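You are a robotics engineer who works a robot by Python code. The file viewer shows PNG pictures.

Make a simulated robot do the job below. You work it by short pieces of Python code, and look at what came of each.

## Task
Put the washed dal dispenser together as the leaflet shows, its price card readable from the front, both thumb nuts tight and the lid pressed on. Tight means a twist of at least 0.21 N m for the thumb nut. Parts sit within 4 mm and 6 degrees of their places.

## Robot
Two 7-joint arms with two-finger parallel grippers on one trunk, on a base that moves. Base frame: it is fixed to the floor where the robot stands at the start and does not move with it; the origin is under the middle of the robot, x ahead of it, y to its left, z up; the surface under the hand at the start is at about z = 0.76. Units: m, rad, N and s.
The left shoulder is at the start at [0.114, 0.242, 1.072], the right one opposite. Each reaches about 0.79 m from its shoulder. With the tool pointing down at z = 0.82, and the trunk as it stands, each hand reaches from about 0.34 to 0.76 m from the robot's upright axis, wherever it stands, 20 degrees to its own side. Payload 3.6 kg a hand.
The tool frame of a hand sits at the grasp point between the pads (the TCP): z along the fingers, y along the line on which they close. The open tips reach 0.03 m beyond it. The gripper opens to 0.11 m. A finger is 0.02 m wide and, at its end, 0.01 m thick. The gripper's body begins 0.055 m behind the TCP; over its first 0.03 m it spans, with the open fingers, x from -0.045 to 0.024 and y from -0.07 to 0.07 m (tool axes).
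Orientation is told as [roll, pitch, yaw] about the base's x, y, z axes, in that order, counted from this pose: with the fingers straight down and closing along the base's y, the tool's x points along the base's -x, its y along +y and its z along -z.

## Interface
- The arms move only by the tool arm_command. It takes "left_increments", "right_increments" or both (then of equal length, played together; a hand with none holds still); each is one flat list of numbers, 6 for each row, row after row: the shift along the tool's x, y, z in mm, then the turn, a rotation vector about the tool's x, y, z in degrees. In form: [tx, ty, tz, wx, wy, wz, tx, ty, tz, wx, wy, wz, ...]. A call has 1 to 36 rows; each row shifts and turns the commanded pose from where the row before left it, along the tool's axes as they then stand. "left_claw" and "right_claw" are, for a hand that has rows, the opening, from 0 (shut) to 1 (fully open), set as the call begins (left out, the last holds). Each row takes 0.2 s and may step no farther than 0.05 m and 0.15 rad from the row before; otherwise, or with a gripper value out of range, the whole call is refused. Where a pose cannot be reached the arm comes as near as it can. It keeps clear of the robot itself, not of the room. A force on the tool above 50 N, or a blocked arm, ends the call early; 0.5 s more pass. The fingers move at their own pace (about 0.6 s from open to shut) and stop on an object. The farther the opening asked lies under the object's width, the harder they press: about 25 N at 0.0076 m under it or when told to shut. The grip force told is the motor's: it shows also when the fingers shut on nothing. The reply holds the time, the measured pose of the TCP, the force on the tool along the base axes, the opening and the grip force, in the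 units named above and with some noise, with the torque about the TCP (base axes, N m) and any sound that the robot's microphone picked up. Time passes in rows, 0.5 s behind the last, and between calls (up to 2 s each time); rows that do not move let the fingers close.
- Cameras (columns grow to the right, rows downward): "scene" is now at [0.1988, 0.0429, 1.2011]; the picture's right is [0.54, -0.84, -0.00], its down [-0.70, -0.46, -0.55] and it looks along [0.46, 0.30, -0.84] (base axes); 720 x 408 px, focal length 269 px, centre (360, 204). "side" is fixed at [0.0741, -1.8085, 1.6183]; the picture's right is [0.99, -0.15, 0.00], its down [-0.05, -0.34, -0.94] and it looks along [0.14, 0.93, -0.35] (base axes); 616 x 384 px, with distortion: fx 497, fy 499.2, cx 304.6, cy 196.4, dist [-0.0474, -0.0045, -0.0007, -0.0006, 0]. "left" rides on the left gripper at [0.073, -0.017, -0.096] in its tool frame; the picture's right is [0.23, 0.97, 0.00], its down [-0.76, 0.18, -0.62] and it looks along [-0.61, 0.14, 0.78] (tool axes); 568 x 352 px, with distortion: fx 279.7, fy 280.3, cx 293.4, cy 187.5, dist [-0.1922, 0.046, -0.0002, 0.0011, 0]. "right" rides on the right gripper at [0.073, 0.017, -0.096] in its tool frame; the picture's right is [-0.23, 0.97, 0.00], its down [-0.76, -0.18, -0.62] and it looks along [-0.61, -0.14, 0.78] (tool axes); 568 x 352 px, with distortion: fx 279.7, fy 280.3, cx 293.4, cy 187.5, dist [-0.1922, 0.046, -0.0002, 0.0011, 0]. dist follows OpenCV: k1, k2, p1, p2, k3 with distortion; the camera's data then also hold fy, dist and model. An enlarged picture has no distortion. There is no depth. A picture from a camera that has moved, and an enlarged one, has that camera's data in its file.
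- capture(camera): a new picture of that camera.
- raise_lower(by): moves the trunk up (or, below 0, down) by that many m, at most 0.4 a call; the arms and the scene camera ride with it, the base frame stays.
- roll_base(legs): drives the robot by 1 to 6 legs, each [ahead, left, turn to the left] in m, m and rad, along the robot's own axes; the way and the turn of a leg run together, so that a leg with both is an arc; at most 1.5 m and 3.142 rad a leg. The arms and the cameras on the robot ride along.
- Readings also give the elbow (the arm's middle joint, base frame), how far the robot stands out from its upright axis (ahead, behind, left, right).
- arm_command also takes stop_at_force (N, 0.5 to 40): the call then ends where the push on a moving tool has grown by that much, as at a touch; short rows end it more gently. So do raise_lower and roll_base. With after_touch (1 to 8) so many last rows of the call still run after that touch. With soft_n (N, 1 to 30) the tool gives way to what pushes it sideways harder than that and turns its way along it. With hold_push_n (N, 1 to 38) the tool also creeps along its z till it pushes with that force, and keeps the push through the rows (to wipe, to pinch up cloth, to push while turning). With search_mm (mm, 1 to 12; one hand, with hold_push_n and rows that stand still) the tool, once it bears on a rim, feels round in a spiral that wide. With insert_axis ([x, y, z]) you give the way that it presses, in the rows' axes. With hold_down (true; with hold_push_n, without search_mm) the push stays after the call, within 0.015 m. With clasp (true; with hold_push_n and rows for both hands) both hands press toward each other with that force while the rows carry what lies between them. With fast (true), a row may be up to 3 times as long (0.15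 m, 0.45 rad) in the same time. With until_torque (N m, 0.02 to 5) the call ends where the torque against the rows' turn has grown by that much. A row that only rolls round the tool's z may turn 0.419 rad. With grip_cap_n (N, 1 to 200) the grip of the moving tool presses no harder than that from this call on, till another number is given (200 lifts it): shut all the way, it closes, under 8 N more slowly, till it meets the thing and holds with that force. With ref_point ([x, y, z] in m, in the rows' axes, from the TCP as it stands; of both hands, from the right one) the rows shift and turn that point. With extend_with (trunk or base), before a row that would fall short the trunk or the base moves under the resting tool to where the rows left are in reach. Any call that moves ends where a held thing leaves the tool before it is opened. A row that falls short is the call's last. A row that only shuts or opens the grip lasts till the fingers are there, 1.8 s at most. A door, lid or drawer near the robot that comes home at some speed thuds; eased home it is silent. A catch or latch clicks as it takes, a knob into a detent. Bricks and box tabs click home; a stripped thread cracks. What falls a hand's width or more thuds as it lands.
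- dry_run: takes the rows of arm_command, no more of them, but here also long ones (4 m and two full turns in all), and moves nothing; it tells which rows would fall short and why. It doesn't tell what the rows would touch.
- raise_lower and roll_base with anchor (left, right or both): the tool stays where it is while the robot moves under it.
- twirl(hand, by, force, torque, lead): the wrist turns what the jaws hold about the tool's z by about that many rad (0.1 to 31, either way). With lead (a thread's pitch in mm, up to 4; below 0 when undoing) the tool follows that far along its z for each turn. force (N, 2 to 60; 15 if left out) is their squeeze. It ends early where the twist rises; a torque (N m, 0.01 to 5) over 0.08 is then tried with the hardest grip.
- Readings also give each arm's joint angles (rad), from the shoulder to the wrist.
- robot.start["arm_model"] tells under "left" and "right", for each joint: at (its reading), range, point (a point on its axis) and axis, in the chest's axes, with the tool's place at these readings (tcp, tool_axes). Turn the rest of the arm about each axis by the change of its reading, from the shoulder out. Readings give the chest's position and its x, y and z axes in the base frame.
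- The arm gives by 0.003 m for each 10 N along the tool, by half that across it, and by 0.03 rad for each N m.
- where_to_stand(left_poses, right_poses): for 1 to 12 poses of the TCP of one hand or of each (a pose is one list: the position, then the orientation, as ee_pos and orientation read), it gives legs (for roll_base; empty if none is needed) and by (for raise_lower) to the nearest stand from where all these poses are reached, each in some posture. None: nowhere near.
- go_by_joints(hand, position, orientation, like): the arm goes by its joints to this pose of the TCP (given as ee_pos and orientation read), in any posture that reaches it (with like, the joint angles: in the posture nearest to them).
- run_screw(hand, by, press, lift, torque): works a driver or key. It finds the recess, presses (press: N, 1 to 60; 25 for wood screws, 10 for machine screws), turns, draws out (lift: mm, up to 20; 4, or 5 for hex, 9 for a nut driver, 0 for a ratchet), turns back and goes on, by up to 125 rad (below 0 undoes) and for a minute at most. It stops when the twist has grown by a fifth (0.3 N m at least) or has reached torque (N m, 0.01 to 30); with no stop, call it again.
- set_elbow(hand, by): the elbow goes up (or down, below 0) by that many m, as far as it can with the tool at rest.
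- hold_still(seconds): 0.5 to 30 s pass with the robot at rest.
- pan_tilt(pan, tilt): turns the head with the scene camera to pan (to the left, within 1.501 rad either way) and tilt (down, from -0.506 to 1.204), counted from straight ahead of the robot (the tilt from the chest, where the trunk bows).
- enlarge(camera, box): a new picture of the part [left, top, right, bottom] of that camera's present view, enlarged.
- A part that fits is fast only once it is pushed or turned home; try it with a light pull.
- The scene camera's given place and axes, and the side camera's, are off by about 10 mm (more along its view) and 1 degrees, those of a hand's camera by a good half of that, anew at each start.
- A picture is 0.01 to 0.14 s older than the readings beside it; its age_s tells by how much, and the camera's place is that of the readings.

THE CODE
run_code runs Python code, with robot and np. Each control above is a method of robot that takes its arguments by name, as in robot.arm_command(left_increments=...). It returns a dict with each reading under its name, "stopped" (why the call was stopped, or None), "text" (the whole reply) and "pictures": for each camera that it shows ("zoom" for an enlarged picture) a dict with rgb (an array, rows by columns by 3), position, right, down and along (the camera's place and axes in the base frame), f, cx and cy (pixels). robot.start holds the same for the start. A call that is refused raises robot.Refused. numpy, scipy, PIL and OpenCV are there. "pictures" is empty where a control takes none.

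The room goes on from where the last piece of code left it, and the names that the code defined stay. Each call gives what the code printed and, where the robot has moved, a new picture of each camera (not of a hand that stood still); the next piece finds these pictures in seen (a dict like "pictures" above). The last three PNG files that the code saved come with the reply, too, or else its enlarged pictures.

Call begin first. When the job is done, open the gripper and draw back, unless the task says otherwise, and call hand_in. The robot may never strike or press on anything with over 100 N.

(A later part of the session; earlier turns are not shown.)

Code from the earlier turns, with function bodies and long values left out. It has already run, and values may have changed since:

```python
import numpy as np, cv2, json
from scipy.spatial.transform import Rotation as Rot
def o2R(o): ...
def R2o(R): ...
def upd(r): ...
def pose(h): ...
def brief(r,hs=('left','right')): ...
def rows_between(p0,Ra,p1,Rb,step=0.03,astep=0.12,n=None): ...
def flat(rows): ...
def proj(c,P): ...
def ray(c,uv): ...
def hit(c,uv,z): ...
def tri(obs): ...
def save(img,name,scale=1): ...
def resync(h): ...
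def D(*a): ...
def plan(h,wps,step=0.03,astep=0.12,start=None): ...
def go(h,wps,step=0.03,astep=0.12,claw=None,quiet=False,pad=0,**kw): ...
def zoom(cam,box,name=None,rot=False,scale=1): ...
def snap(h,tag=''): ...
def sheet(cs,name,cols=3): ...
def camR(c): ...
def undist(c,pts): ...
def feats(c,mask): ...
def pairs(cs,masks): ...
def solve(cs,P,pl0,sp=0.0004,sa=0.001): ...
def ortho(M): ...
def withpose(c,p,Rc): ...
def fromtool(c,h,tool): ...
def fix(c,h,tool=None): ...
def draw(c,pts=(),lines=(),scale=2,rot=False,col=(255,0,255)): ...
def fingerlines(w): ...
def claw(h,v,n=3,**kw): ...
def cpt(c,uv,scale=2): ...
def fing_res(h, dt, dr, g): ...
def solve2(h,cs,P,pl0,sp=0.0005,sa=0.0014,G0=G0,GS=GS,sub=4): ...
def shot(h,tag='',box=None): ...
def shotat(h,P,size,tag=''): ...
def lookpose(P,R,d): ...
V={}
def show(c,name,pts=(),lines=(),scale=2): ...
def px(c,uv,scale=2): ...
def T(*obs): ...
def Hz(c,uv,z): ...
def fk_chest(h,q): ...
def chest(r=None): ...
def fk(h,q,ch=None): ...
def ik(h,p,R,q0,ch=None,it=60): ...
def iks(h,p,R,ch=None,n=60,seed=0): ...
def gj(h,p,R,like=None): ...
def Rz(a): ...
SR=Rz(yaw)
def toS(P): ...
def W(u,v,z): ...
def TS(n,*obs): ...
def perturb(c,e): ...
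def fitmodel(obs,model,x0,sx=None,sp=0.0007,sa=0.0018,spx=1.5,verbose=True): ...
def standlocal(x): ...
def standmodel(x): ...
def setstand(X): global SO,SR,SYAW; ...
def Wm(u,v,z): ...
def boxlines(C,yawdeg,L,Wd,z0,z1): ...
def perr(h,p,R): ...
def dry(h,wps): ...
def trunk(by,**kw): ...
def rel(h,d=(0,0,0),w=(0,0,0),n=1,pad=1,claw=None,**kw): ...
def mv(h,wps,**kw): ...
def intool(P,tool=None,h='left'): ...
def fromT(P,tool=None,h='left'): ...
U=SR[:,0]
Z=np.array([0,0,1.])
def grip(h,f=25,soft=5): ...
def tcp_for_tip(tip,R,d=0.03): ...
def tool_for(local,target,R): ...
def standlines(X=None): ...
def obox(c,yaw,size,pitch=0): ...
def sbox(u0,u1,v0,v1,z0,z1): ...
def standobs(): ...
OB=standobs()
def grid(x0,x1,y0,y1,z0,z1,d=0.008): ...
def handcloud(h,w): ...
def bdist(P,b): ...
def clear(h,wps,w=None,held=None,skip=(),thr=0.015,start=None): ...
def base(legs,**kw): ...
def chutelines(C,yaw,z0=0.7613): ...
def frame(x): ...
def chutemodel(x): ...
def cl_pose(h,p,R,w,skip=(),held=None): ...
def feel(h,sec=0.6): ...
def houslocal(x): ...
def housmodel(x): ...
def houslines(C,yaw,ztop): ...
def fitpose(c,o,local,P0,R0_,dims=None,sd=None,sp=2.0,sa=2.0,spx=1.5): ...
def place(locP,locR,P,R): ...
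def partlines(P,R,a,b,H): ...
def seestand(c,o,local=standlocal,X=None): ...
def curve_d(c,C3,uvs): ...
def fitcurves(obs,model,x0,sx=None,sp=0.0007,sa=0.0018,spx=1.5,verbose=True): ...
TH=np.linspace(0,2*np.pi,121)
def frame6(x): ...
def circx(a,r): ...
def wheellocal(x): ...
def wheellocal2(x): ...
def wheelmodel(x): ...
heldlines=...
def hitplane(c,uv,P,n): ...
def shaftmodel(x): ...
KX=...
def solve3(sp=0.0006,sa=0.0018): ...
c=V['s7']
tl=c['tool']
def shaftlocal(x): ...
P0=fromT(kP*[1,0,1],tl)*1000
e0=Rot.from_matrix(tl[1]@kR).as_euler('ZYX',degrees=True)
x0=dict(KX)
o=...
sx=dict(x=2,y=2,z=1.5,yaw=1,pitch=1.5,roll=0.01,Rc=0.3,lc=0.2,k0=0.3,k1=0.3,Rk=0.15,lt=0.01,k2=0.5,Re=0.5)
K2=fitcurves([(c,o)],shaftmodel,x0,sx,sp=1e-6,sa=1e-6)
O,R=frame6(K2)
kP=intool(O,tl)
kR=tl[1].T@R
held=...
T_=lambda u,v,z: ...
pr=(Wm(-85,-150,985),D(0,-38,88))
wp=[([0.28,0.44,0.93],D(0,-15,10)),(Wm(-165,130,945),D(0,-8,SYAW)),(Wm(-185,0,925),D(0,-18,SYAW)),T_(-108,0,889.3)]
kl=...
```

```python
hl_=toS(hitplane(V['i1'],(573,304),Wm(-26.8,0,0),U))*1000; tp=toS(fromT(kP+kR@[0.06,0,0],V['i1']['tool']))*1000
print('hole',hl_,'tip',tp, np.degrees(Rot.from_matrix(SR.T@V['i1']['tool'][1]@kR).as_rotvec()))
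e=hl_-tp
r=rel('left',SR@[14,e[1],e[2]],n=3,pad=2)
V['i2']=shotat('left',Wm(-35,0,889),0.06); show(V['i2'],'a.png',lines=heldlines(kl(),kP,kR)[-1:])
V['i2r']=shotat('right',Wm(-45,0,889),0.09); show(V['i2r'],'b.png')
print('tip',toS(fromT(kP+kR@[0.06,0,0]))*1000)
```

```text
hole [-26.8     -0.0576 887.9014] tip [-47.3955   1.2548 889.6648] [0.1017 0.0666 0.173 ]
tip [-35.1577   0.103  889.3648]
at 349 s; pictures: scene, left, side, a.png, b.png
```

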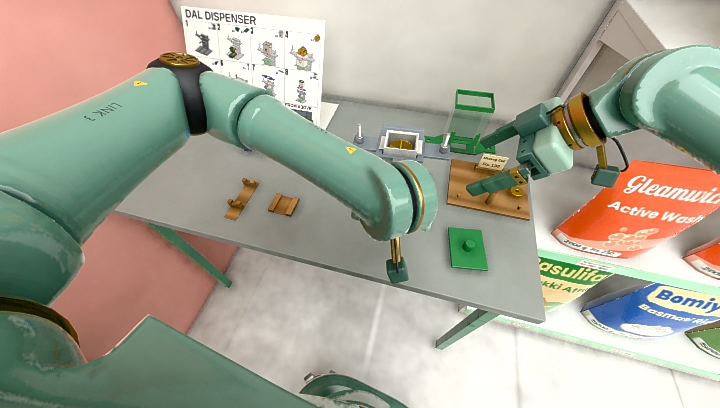

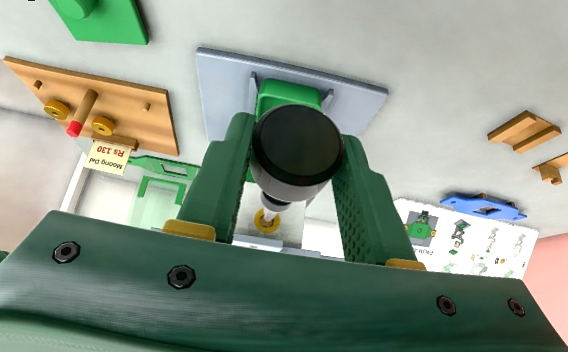

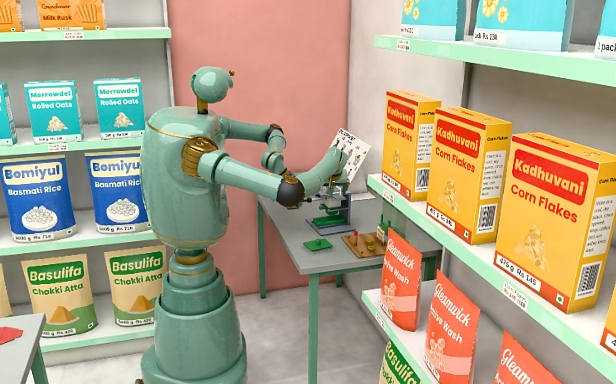

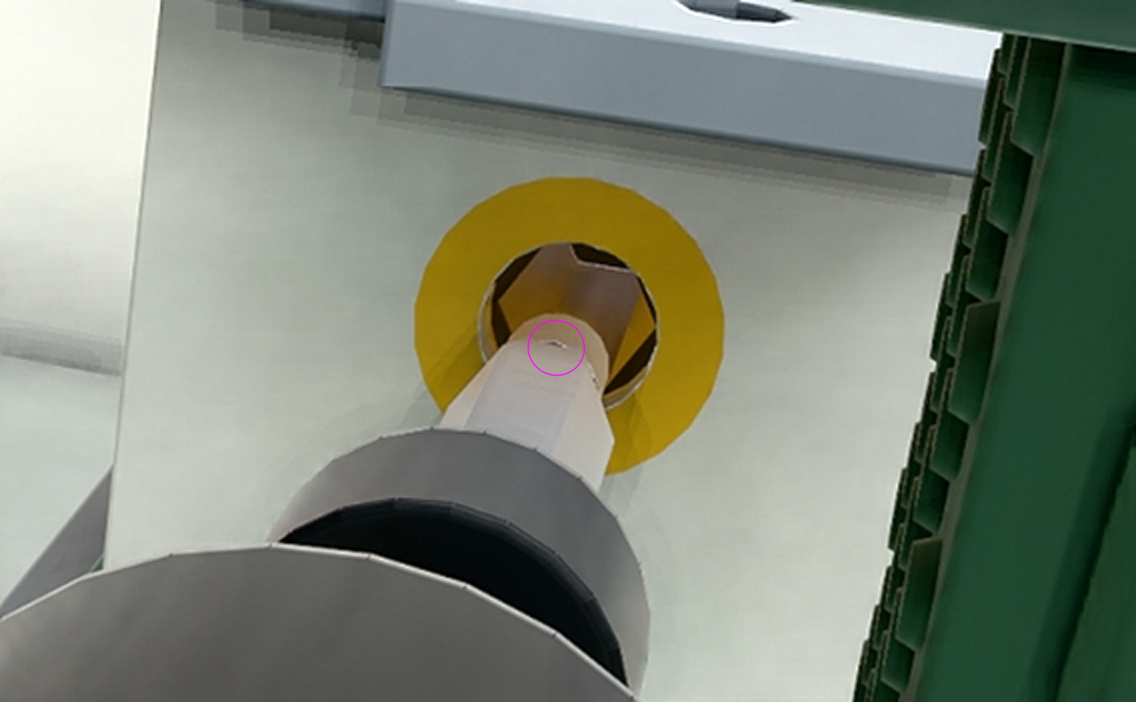

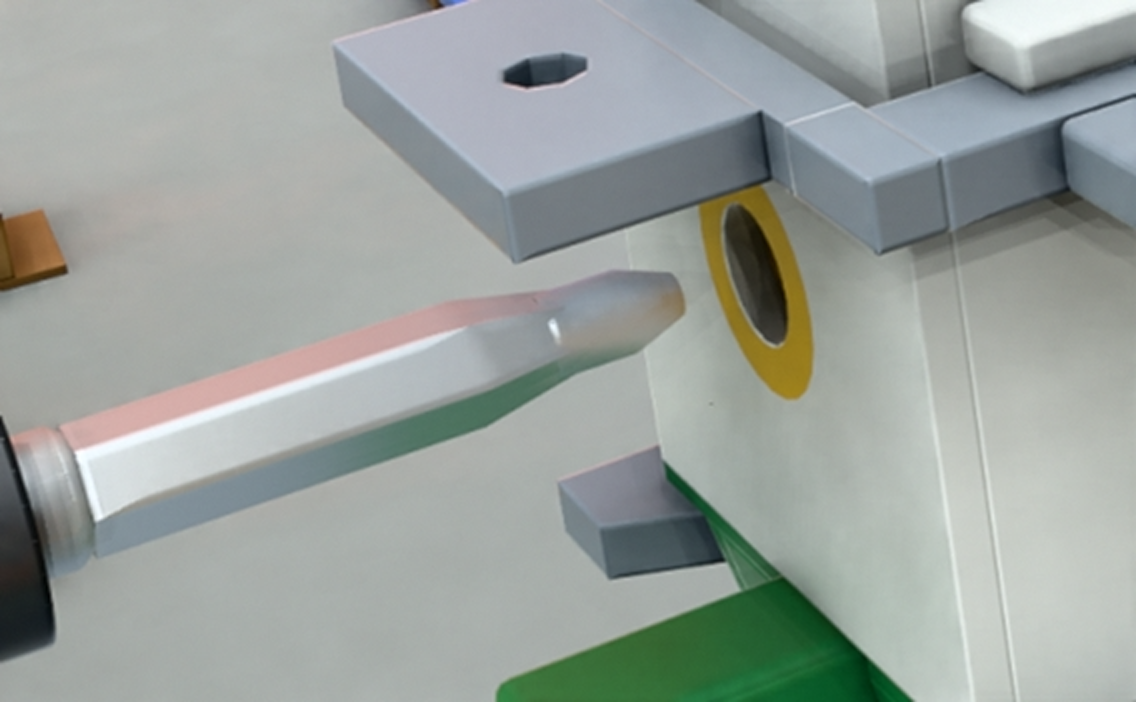

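```python
hl_=toS(hitplane(V['i2'],(569,326),Wm(-26.8,0,0),U))*1000; tp=toS(fromT(kP+kR@[0.06,0,0],V['i2']['tool']))*1000; print(hl_-tp)
f0=feel('left'); print(f0@SR)
r=rel('left',SR@[0,(hl_-tp)[1],(hl_-tp)[2]])
for i in range(5):
    r=rel('left',U*10,n=4,stop_at_force=5); f=feel('left')
    print('collar',toS(fromT(kP))*1000,'f',(f-f0)@SR,r['stopped'])
    if r['stopped']: break
V['i3r']=shotat('right',Wm(-45,0,889),0.12); show(V['i3r'],'b.png')
```

```text
[ 8.3577 -0.1609 -0.6009]
[-0.356  -0.3621 -0.61  ]
collar [-84.536   -0.0532 887.7284] f [ 0.1601  0.5894 -0.22  ] None
collar [-73.07    -0.5236 887.7284] f [ 0.0642  0.805  -0.22  ] None
collar [-63.4069  -1.7543 888.3972] f [0.4284 0.4588 0.07  ] None
collar [-56.5116   0.0683 888.0343] f [ 0.0879 -0.0193  0.24  ] None
collar [-45.0609   0.3038 888.7433] f [ 0.7538  0.4488 -0.84  ] None
at 360 s; pictures: scene, left, side, b.png
```

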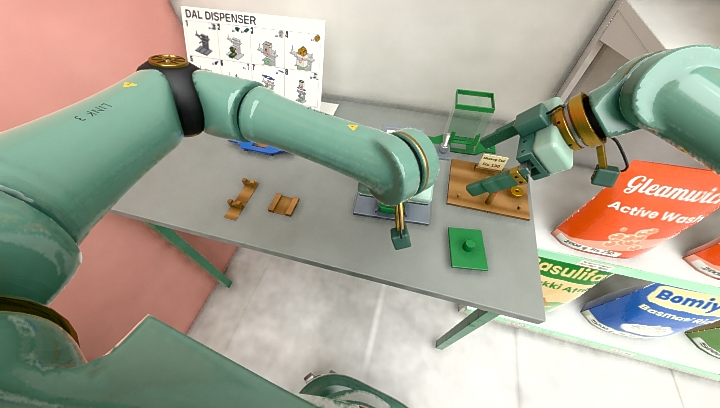

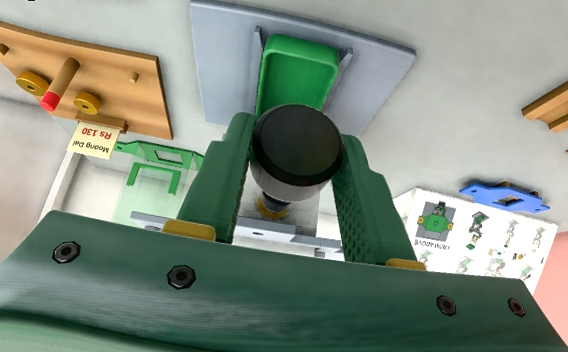

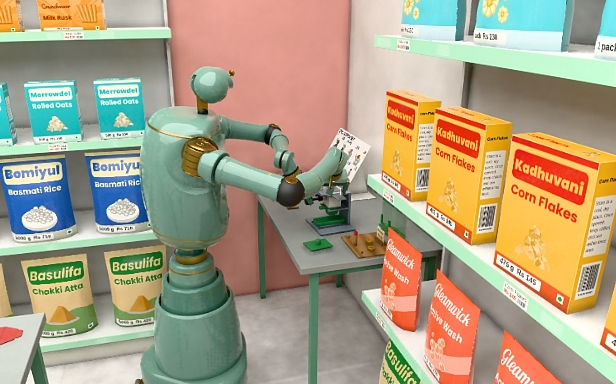

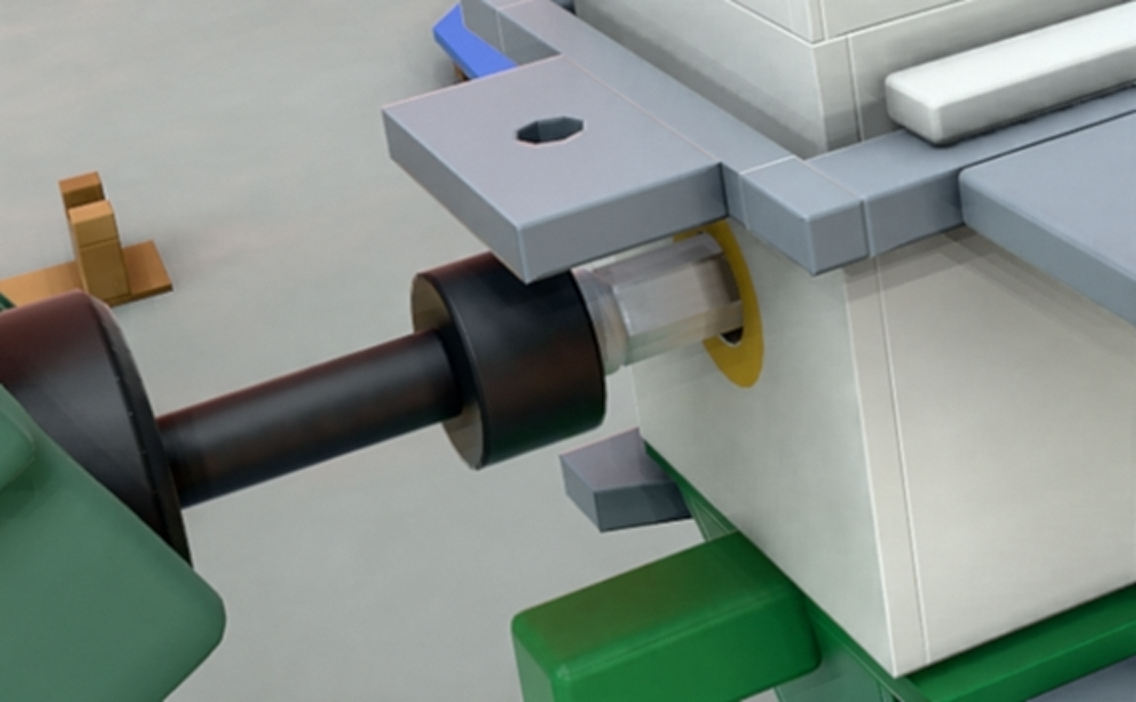

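```python
for i in range(4):
    r=rel('left',U*6,n=4,stop_at_force=4); f=feel('left')
    print('collar',toS(fromT(kP))*1000,'f',(f-f0)@SR,r['stopped'])
    if r['stopped']: break
V['i4r']=shotat('right',Wm(-40,0,889),0.10); show(V['i4r'],'b.png')
z=zoom('scene',[375,125,435,165],'c.png',scale=1)
```

```text
collar [-39.3672   0.4513 890.5433] f [ 0.2471  0.0993 -1.08  ] None
collar [-33.4854  -0.6002 888.9433] f [ 0.0725  0.5165 -0.72  ] None
collar [-26.9937   1.121  888.4062] f [ 0.1955  1.2164 -1.07  ] None
collar [-26.4625   1.2091 888.2062] f [-1.6373  1.0762 -1.11  ] stopped in row 3 (left hand): the force on the tool changed by as much as was asked; the commanded pose now lies on the row's line, as far along as the tool got
at 367 s; pictures: scene, left, side, b.png, c.png
```

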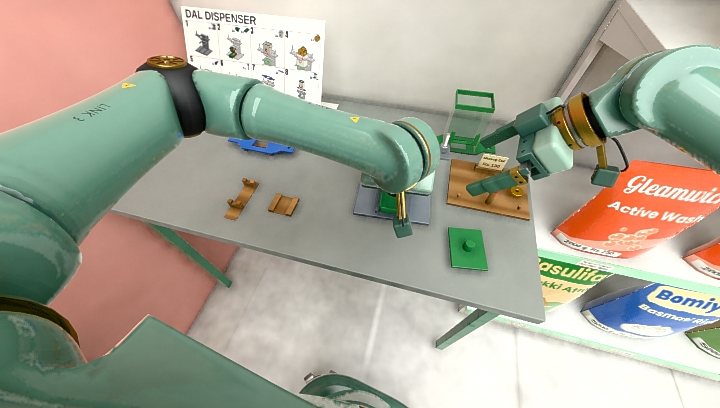

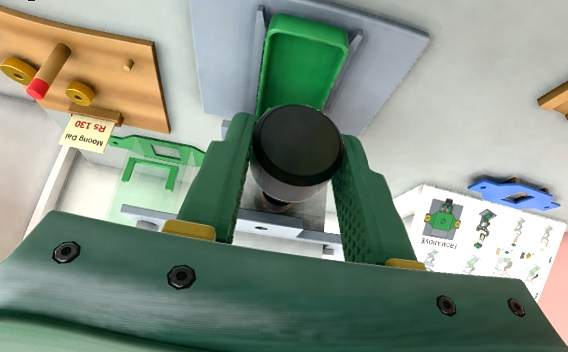

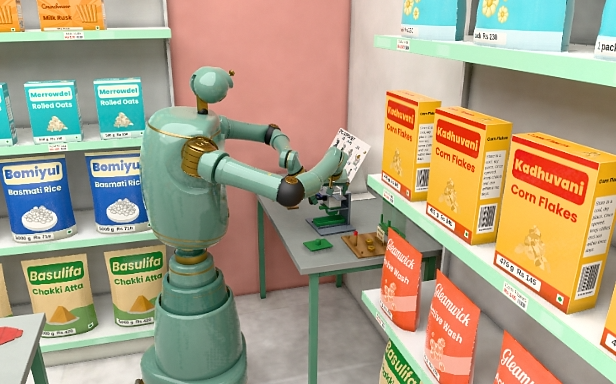

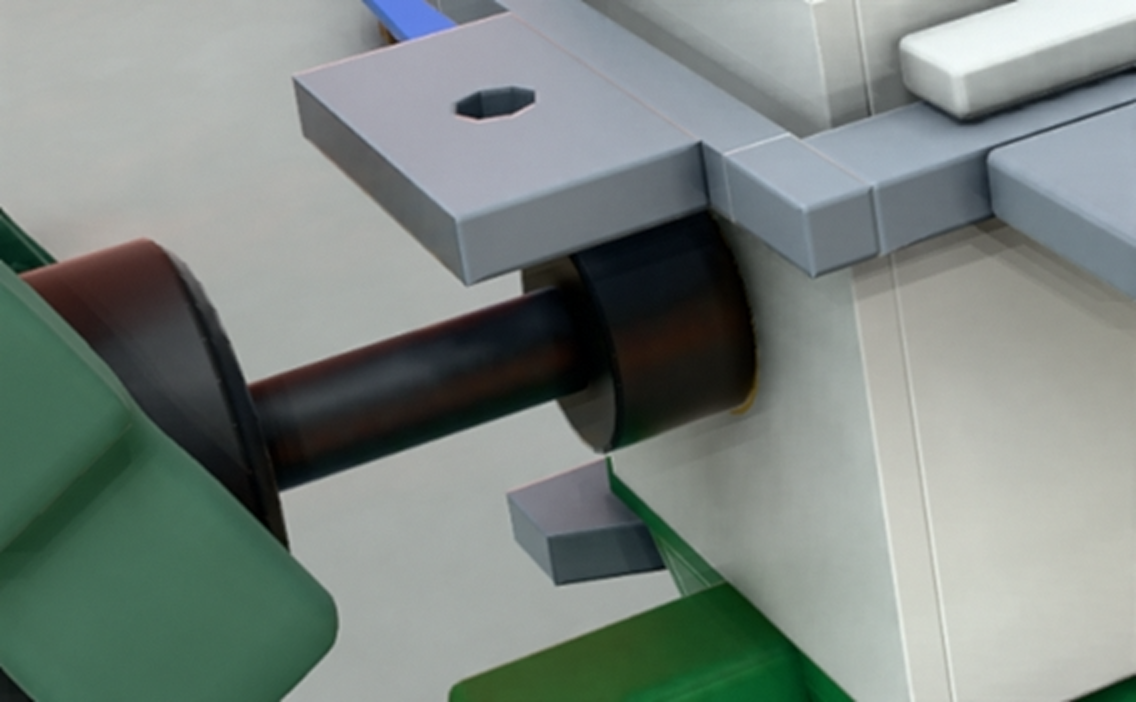

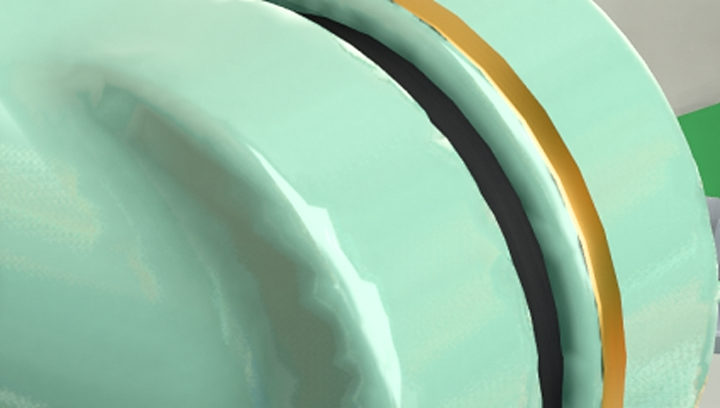

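```python
r=claw('left',0.52,n=5); print(r['left_grip_width'])
OB['knob']=sbox(-100,-27,-20,20,868,909)
p,R=pose('left')
wp=[(p-R[:,2]*0.05,None),(Wm(-150,40,990),D(0,-10,SYAW)),(Wm(-120,230,1030),D(0,0,SYAW))]
clear('left',wp,skip=(('fing','knob'),))
if dry('left',wp): r=mv('left',wp,step=0.02,fine=0)
V['i5r']=shotat('right',Wm(-50,0,889),0.14); show(V['i5r'],'c.png')
wp=[([0.44,-0.07,1.02],D(0,-15,50)),([0.49,-0.09,0.95],D(0,0,10))]
clear('right',wp,thr=0.03)
if dry('right',wp):
    r=mv('right',wp,pad=3,fine=0); print(r['right_elbow'])
    V['b1']=shot('right',box=[170,20,420,200]); show(V['b1'],'a.png')
```

```text
0.057
close: {}
every row is in reach
left pos [0.3146 0.3166 1.0302] ori [ 0.1 -0.1 12.3] F [-0.2, -0.8, 0.0] T [0.02, 0.0, -0.01] w 0.057 g 0.1
   left joints allow a turn about the tool's z of: [5.411, -1.222] | stops so far: 1 t= 372.2
   err [-1.1  0.5  0.2] [ 0.08 -0.1  -0.12] q [1.74, 1.199, -1.433, 2.093, 2.361, -2.098, 1.831]
close: {}
every row is in reach
right pos [ 0.4916 -0.0897  0.9504] ori [ 0.  -0.1 10.1] F [0.4, -0.3, -0.2] T [-0.02, -0.03, 0.01] w 0.1099 g 0.1
   right joints allow a turn about the tool's z of: [2.094, -4.363] | stops so far: 1 t= 375.7
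   err [1.6 0.3 0.4] [ 0.02 -0.11  0.14] q [1.751, 0.232, -1.745, 1.105, 2.192, -1.719, 1.208]
[0.2835, -0.2863, 1.1778]
at 376 s; pictures: scene, right, left, side, c.png, a.png
```

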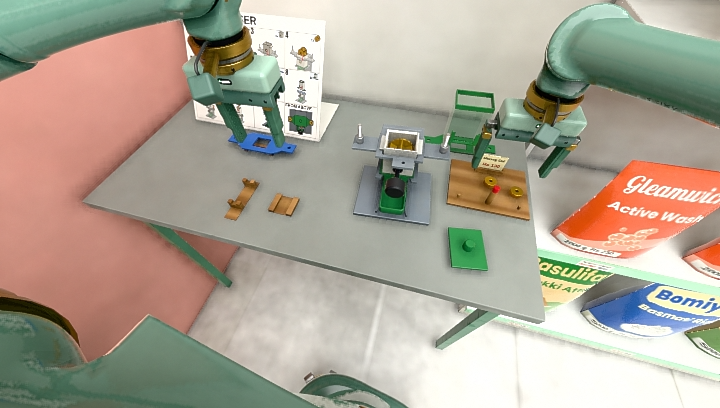

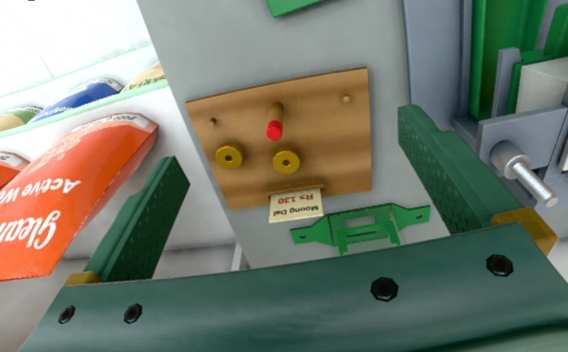

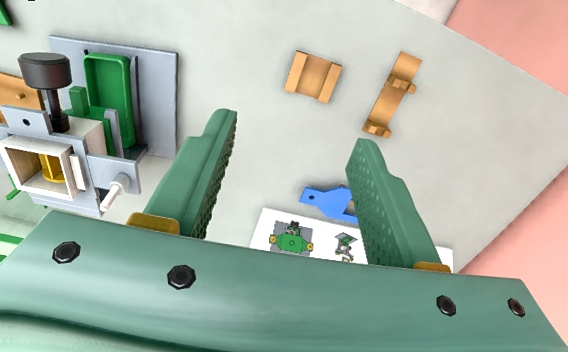

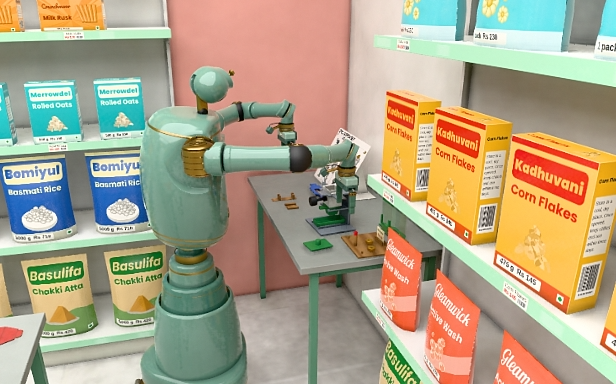

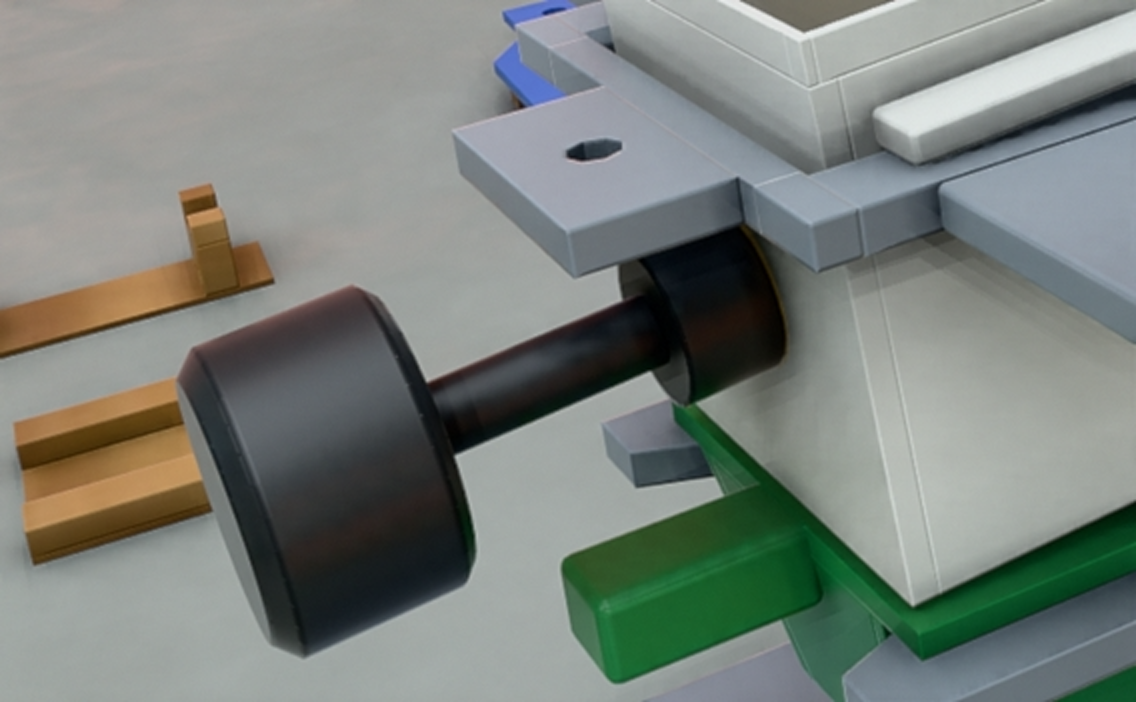

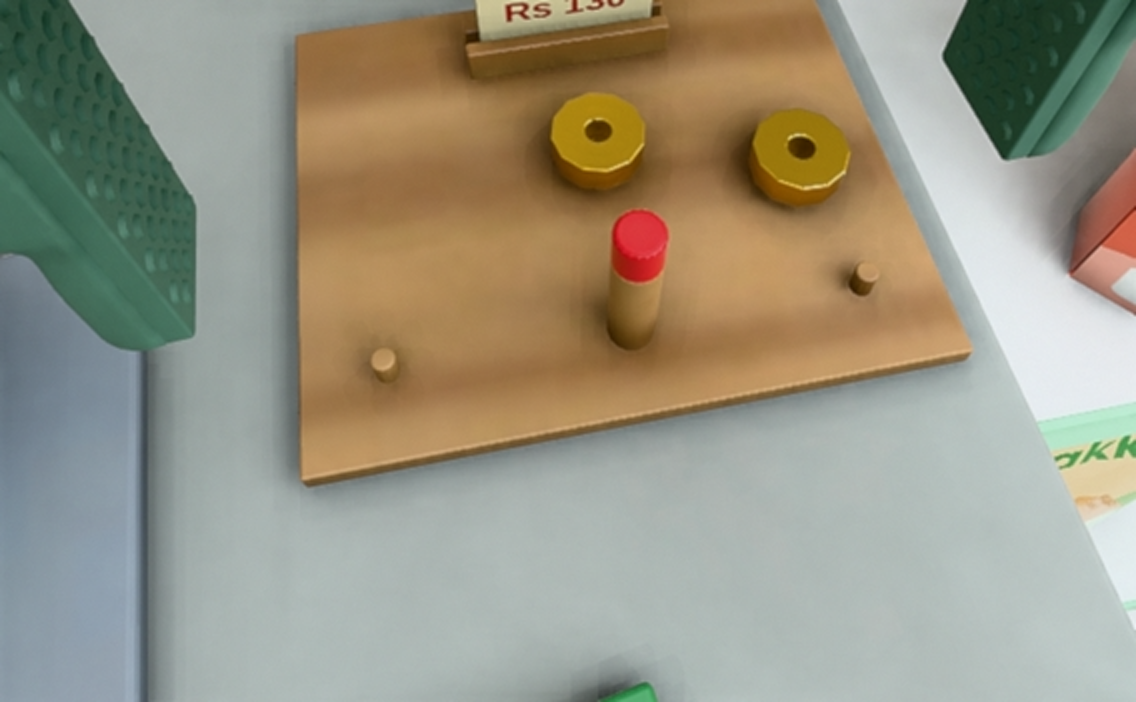

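```python
V['b1c']=shot('right',box=[200,130,400,255])
wp=[([0.43,-0.09,0.88],D(0,-35,12))]
clear('right',wp,thr=0.03)
if dry('right',wp):
    r=mv('right',wp,pad=3,fine=0); print(r['right_elbow'])
    V['b2']=shotat('right',[0.56,-0.10,0.795],0.2); show(V['b2'],'a.png'); show(V['b1c'],'b.png')
```

```text
close: {}
every row is in reach
right pos [ 0.4276 -0.089   0.8794] ori [ -0.3 -34.8  12.2] F [0.0, 0.4, -0.5] T [0.02, 0.0, 0.01] w 0.1099 g 0.0
   right joints allow a turn about the tool's z of: [2.269, -5.236] | stops so far: 1 t= 377.6
   err [-2.4  1.  -0.6] [-0.26  0.11  0.04] q [1.602, 0.525, -1.885, 1.895, 1.066, -1.311, 1.829]
[0.2545, -0.3729, 1.1308]
at 378 s; pictures: scene, right, side, a.png, b.png
```

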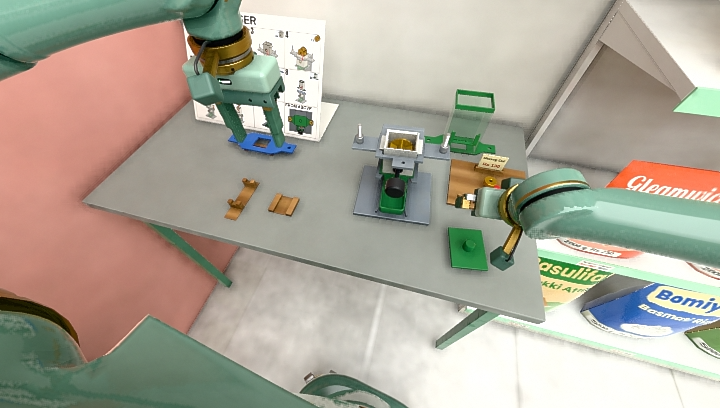

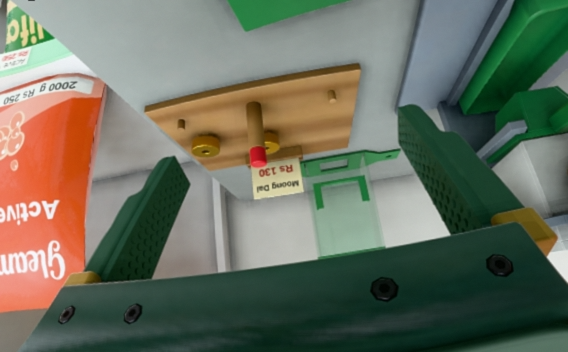

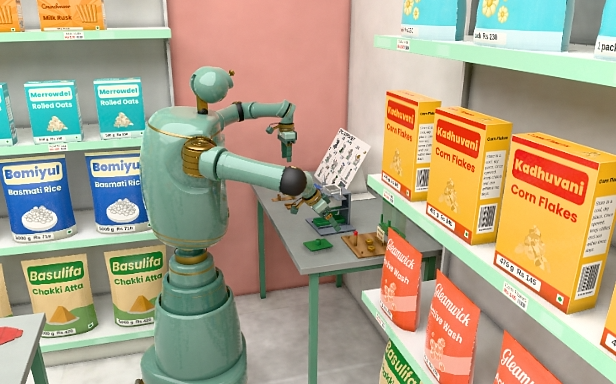

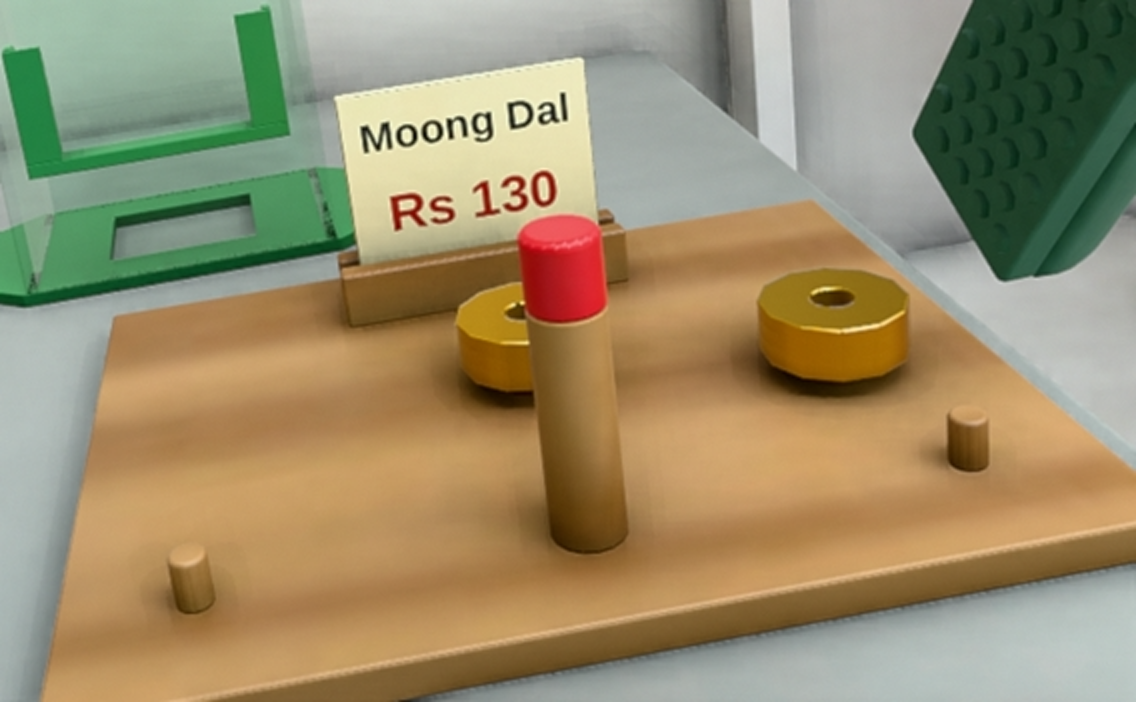

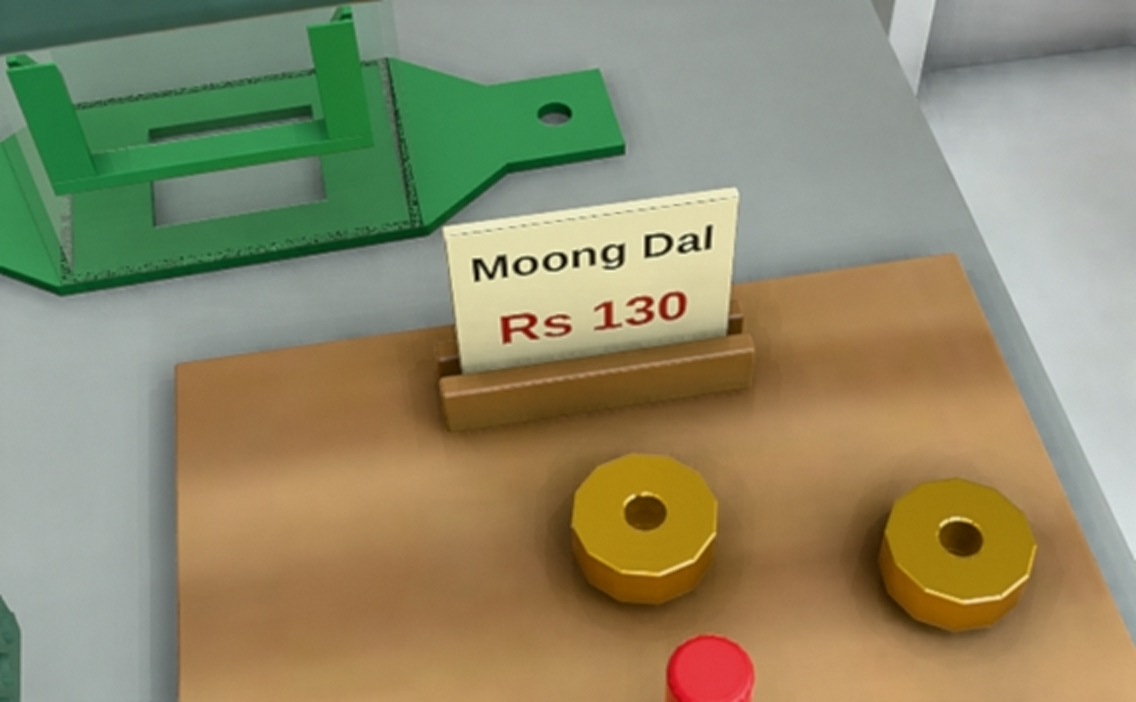

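```python
a,b,c=V['b1'],V['b2'],V['b1c']
B={}
for n,ob in dict(pinTop=[(a,(640,235)),(b,(560,231)),(c,(711,670))],nutR=[(a,(801,147)),(b,(832,296)),(c,(961,538))],nutL=[(a,(598,131)),(c,(645,511))],pegL=[(a,(384,360)),(b,(188,553))],pegR=[(a,(866,272)),(b,(967,413))],cardL=[(b,(334,98)),(c,(444,236))],cardR=[(b,(584,61)),(c,(739,197))],boardBL=[(a,(296,36)),(b,(114,316)),(c,(176,365))],boardBR=[(b,(811,200)),(c,(956,254))],slotL=[(b,(341,268)),(c,(441,392))],slotLb=[(b,(350,326)),(c,(450,432))]).items():
    if n=='nutL': B[n]=Hz(a,(598,131),B['nutR'][2]); print(n,B[n]); continue
    B[n],e=T(*ob); print(n,B[n],e)
pp=B['pinTop']; n_=np.r_[(pp-b['position'])[:2],0]; n_/=np.linalg.norm(n_)
for uv in [(517,240),(602,228),(526,312),(608,303),(550,532),(628,526)]: print(hitplane(b,uv,pp,n_))
pp=B['nutR']; n_=np.r_[(pp-b['position'])[:2],0]; n_/=np.linalg.norm(n_)
for uv in [(756,302),(910,295),(759,352),(908,345)]: print('nut',hitplane(b,uv,pp,n_))
for uv in [(572,522),(718,517),(658,574),(632,454),(695,561),(585,553)]: q=Hz(c,uv,B['nutR'][2])-B['nutL']; print(np.linalg.norm(q),np.degrees(np.arctan2(q[1],q[0])))
```

```text
pinTop [ 0.5335 -0.1035  0.8252] [0.5, 0.4, 0.4]
nutR [ 0.5815 -0.1598  0.7843] [0.2, 0.3, 0.1]
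nutL [ 0.591  -0.0975  0.7843]
pegL [ 0.524  -0.0345  0.7779] [0.1, 0.1]
pegR [ 0.5419 -0.172   0.7783] [0.4, 0.4]
cardL [ 0.6321 -0.0601  0.8244] [0.0, 0.0]
cardR [ 0.6401 -0.1195  0.8237] [0.1, 0.1]
boardBL [0.6495 0.0074 0.7677] [0.2, 0.1, 0.1]
boardBR [ 0.6736 -0.1797  0.768 ] [0.2, 0.2]
slotL [ 0.6247 -0.0562  0.7844] [0.2, 0.2]
slotLb [ 0.6258 -0.0564  0.7687] [0.1, 0.1]
[ 0.5338 -0.0967  0.8243]
[ 0.5331 -0.1107  0.825 ]
[ 0.5338 -0.0968  0.8111]
[ 0.5331 -0.1105  0.8115]
[ 0.5338 -0.0966  0.7681]
[ 0.5331 -0.1103  0.7682]
nut [ 0.5852 -0.1454  0.7831]
nut [ 0.5777 -0.1745  0.7846]
nut [ 0.5852 -0.1454  0.7715]
nut [ 0.5779 -0.1739  0.7734]
0.014881911848676545 94.25004735039651
0.014583350438026053 -96.35754452032366
0.014275971378216653 -174.09715666247126
0.015094456655590019 6.658864900514698
0.014696751160302134 -142.47600278855518
0.015198667964350826 124.24954765569264
at 378 s; pictures: none, as the robot has not moved
```

```python
del OB['board']
OB.update(board=obox([0.577,-0.097,0.764],7.4,[0.16,0.19,0.008]),post=obox([0.5335,-0.1035,0.7965],7.4,[0.014,0.014,0.057]),nutL=obox([0.591,-0.0975,0.776],7.4,[0.03,0.03,0.017]),nutR=obox([0.5815,-0.1598,0.776],7.4,[0.03,0.03,0.017]),card=obox([0.637,-0.09,0.796],7.6,[0.004,0.06,0.056]),slot=obox([0.6365,-0.09,0.776],7.6,[0.016,0.068,0.017]))
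r=mv('right',[([0.42,-0.09,0.97],D(0,-5,10))],fine=0,quiet=True)
r=base([[0.10,0,0]])
Rr=D(0,0,SYAW); gp=np.r_[B['pinTop'][:2],0.8432]
wp=[(gp+Z*0.08,Rr),(gp+Z*0.03,Rr)]
clear('right',wp+[(gp,None)],w=0.03)
if dry('right',wp+[(gp,None),(gp+Z*0.06,None),(Wm(-46,-9,1040),None),(Wm(-46,-9,948),None)]):
    r=mv('right',wp,claw=0.28,pad=2)
    def circz(P,r): return np.array(P)+np.c_[r*np.cos(TH),r*np.sin(TH),0*TH]
    V['p1']=shotat('right',B['pinTop'],0.07); show(V['p1'],'a.png',lines=[circz(B['pinTop'],0.007),circz(B['pinTop']-Z*0.014,0.007)])
```

```text
left pos [0.4149 0.3153 1.0297] ori [ 0.3 -0.2 12.2] F [-0.7, 0.0, 0.2] T [0.01, 0.02, 0.01] w 0.057 g 0.0
right pos [ 0.5197 -0.0898  0.9682] ori [ 0.3 -5.2 10. ] F [0.5, -0.2, -0.5] T [0.01, -0.02, 0.02] w 0.1099 g 0.0
   stops so far: 1 t= 380.9
[-0.007, -0.0001, -0.002] [0.566, 0.285, 0.589, 0.411]
close: {'fing-post': (7, 2, 0.75)}
every row is in reach
right pos [ 0.534  -0.1026  0.8737] ori [ 0.1  0.1 12.2] F [-0.2, -0.1, 0.7] T [0.0, -0.04, 0.02] w 0.0305 g 0.1
   right joints allow a turn about the tool's z of: [2.094, -4.363] | stops so far: 1 t= 382.3
   err [0.5 0.9 0.5] [ 0.03  0.12 -0.18] q [1.655, 0.367, -1.827, 1.408, 1.995, -1.524, 1.285]
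at 382 s; pictures: scene, right, left, side, a.png
```

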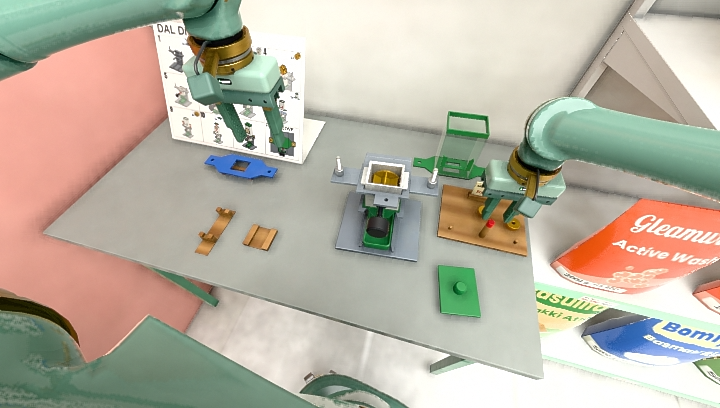

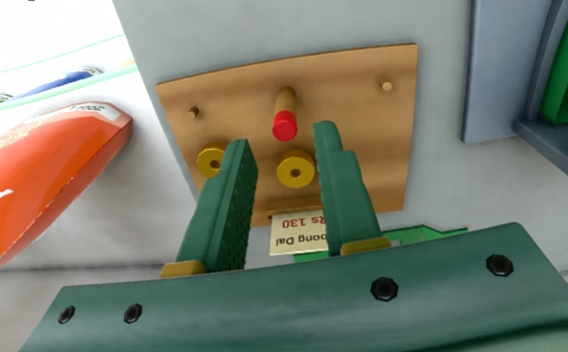

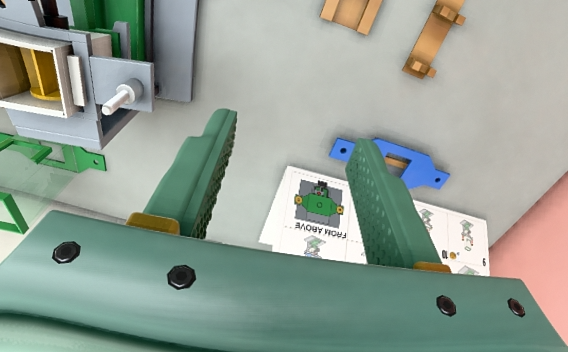

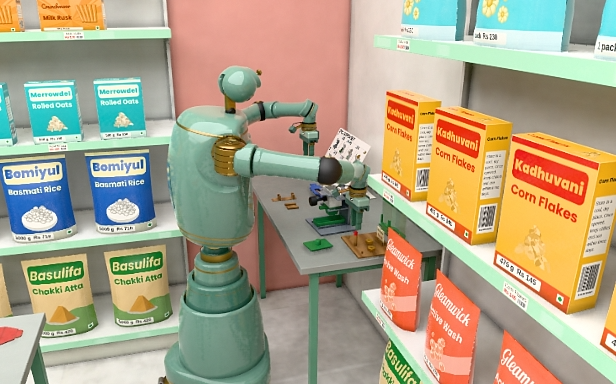

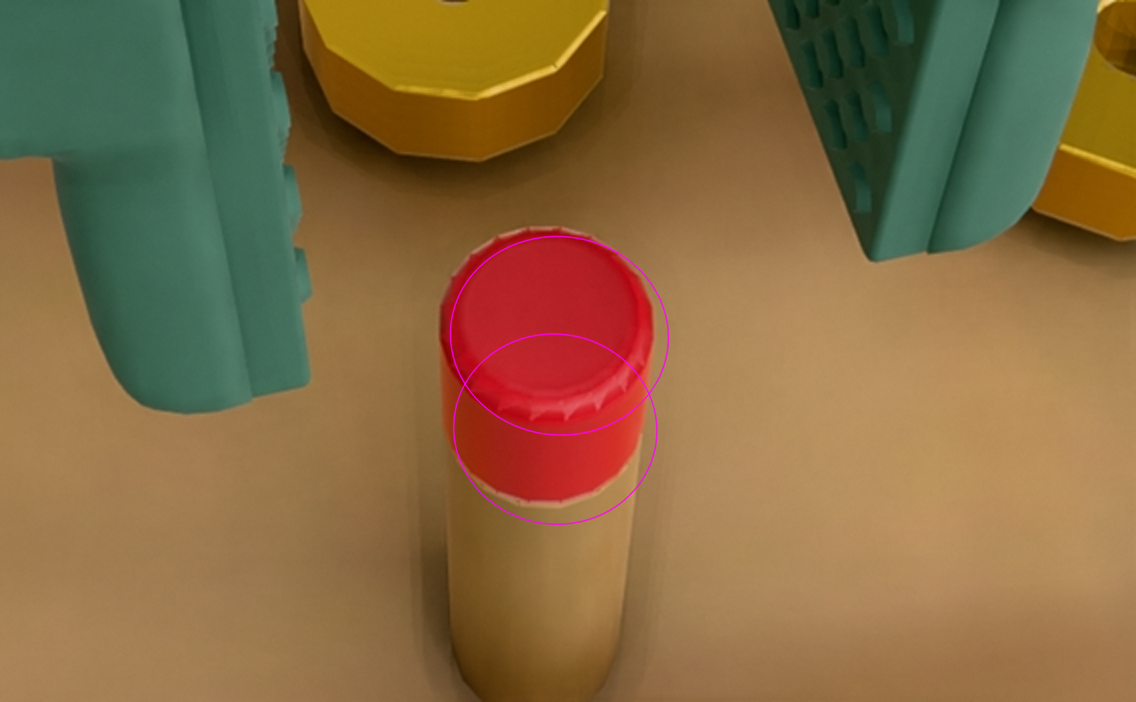

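```python
c=V['p1']; pt=Hz(c,(547,316),0.825); print(pt-B['pinTop'])
d=(np.r_[pt[:2],0.8435]-c['tool'][0])*1000
r=rel('right',d,n=4,pad=2,stop_at_force=4); brief(r,('right',))
V['p2']=shot('right',box=[225,90,345,170]); show(V['p2'],'a.png',scale=1)
r=grip('right',20,soft=4)
r=rel('right',(0,0,25),n=8,stop_at_force=6); brief(r,('right',))
if not r['stopped']:
    r=rel('right',(0,0,40),n=6,stop_at_force=6,pad=2); brief(r,('right',))
V['p3']=shot('right',box=[225,60,345,180]); show(V['p3'],'b.png')
```

```text
[ 0.0013  0.0007 -0.0002]
right pos [ 0.5338 -0.105   0.8439] ori [ 0.1  0.  12.2] F [0.2, 0.4, 0.4] T [0.01, -0.01, -0.03] w 0.0305 g 0.2
   right joints allow a turn about the tool's z of: [2.094, -4.363] | stops so far: 1 t= 384.0
grip 0.0135 -> 0.0127 16.8 [-0.4, -0.5, 2.6] [0.0, -0.01, -0.02]
right pos [ 0.533  -0.1041  0.8686] ori [ 0.1  0.1 12.2] F [0.1, -0.4, -0.3] T [0.0, 0.0, -0.03] w 0.0127 g 16.8
   right joints allow a turn about the tool's z of: [2.094, -4.363] | stops so far: 1 t= 389.9
right pos [ 0.5328 -0.1056  0.9064] ori [ 0.1  0.2 12.2] F [0.0, -0.1, 0.2] T [-0.01, -0.01, 0.01] w 0.0127 g 16.9
   right joints allow a turn about the tool's z of: [2.094, -4.538] | stops so far: 1 t= 392.2
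at 392 s; pictures: scene, right, side, a.png, b.png
```

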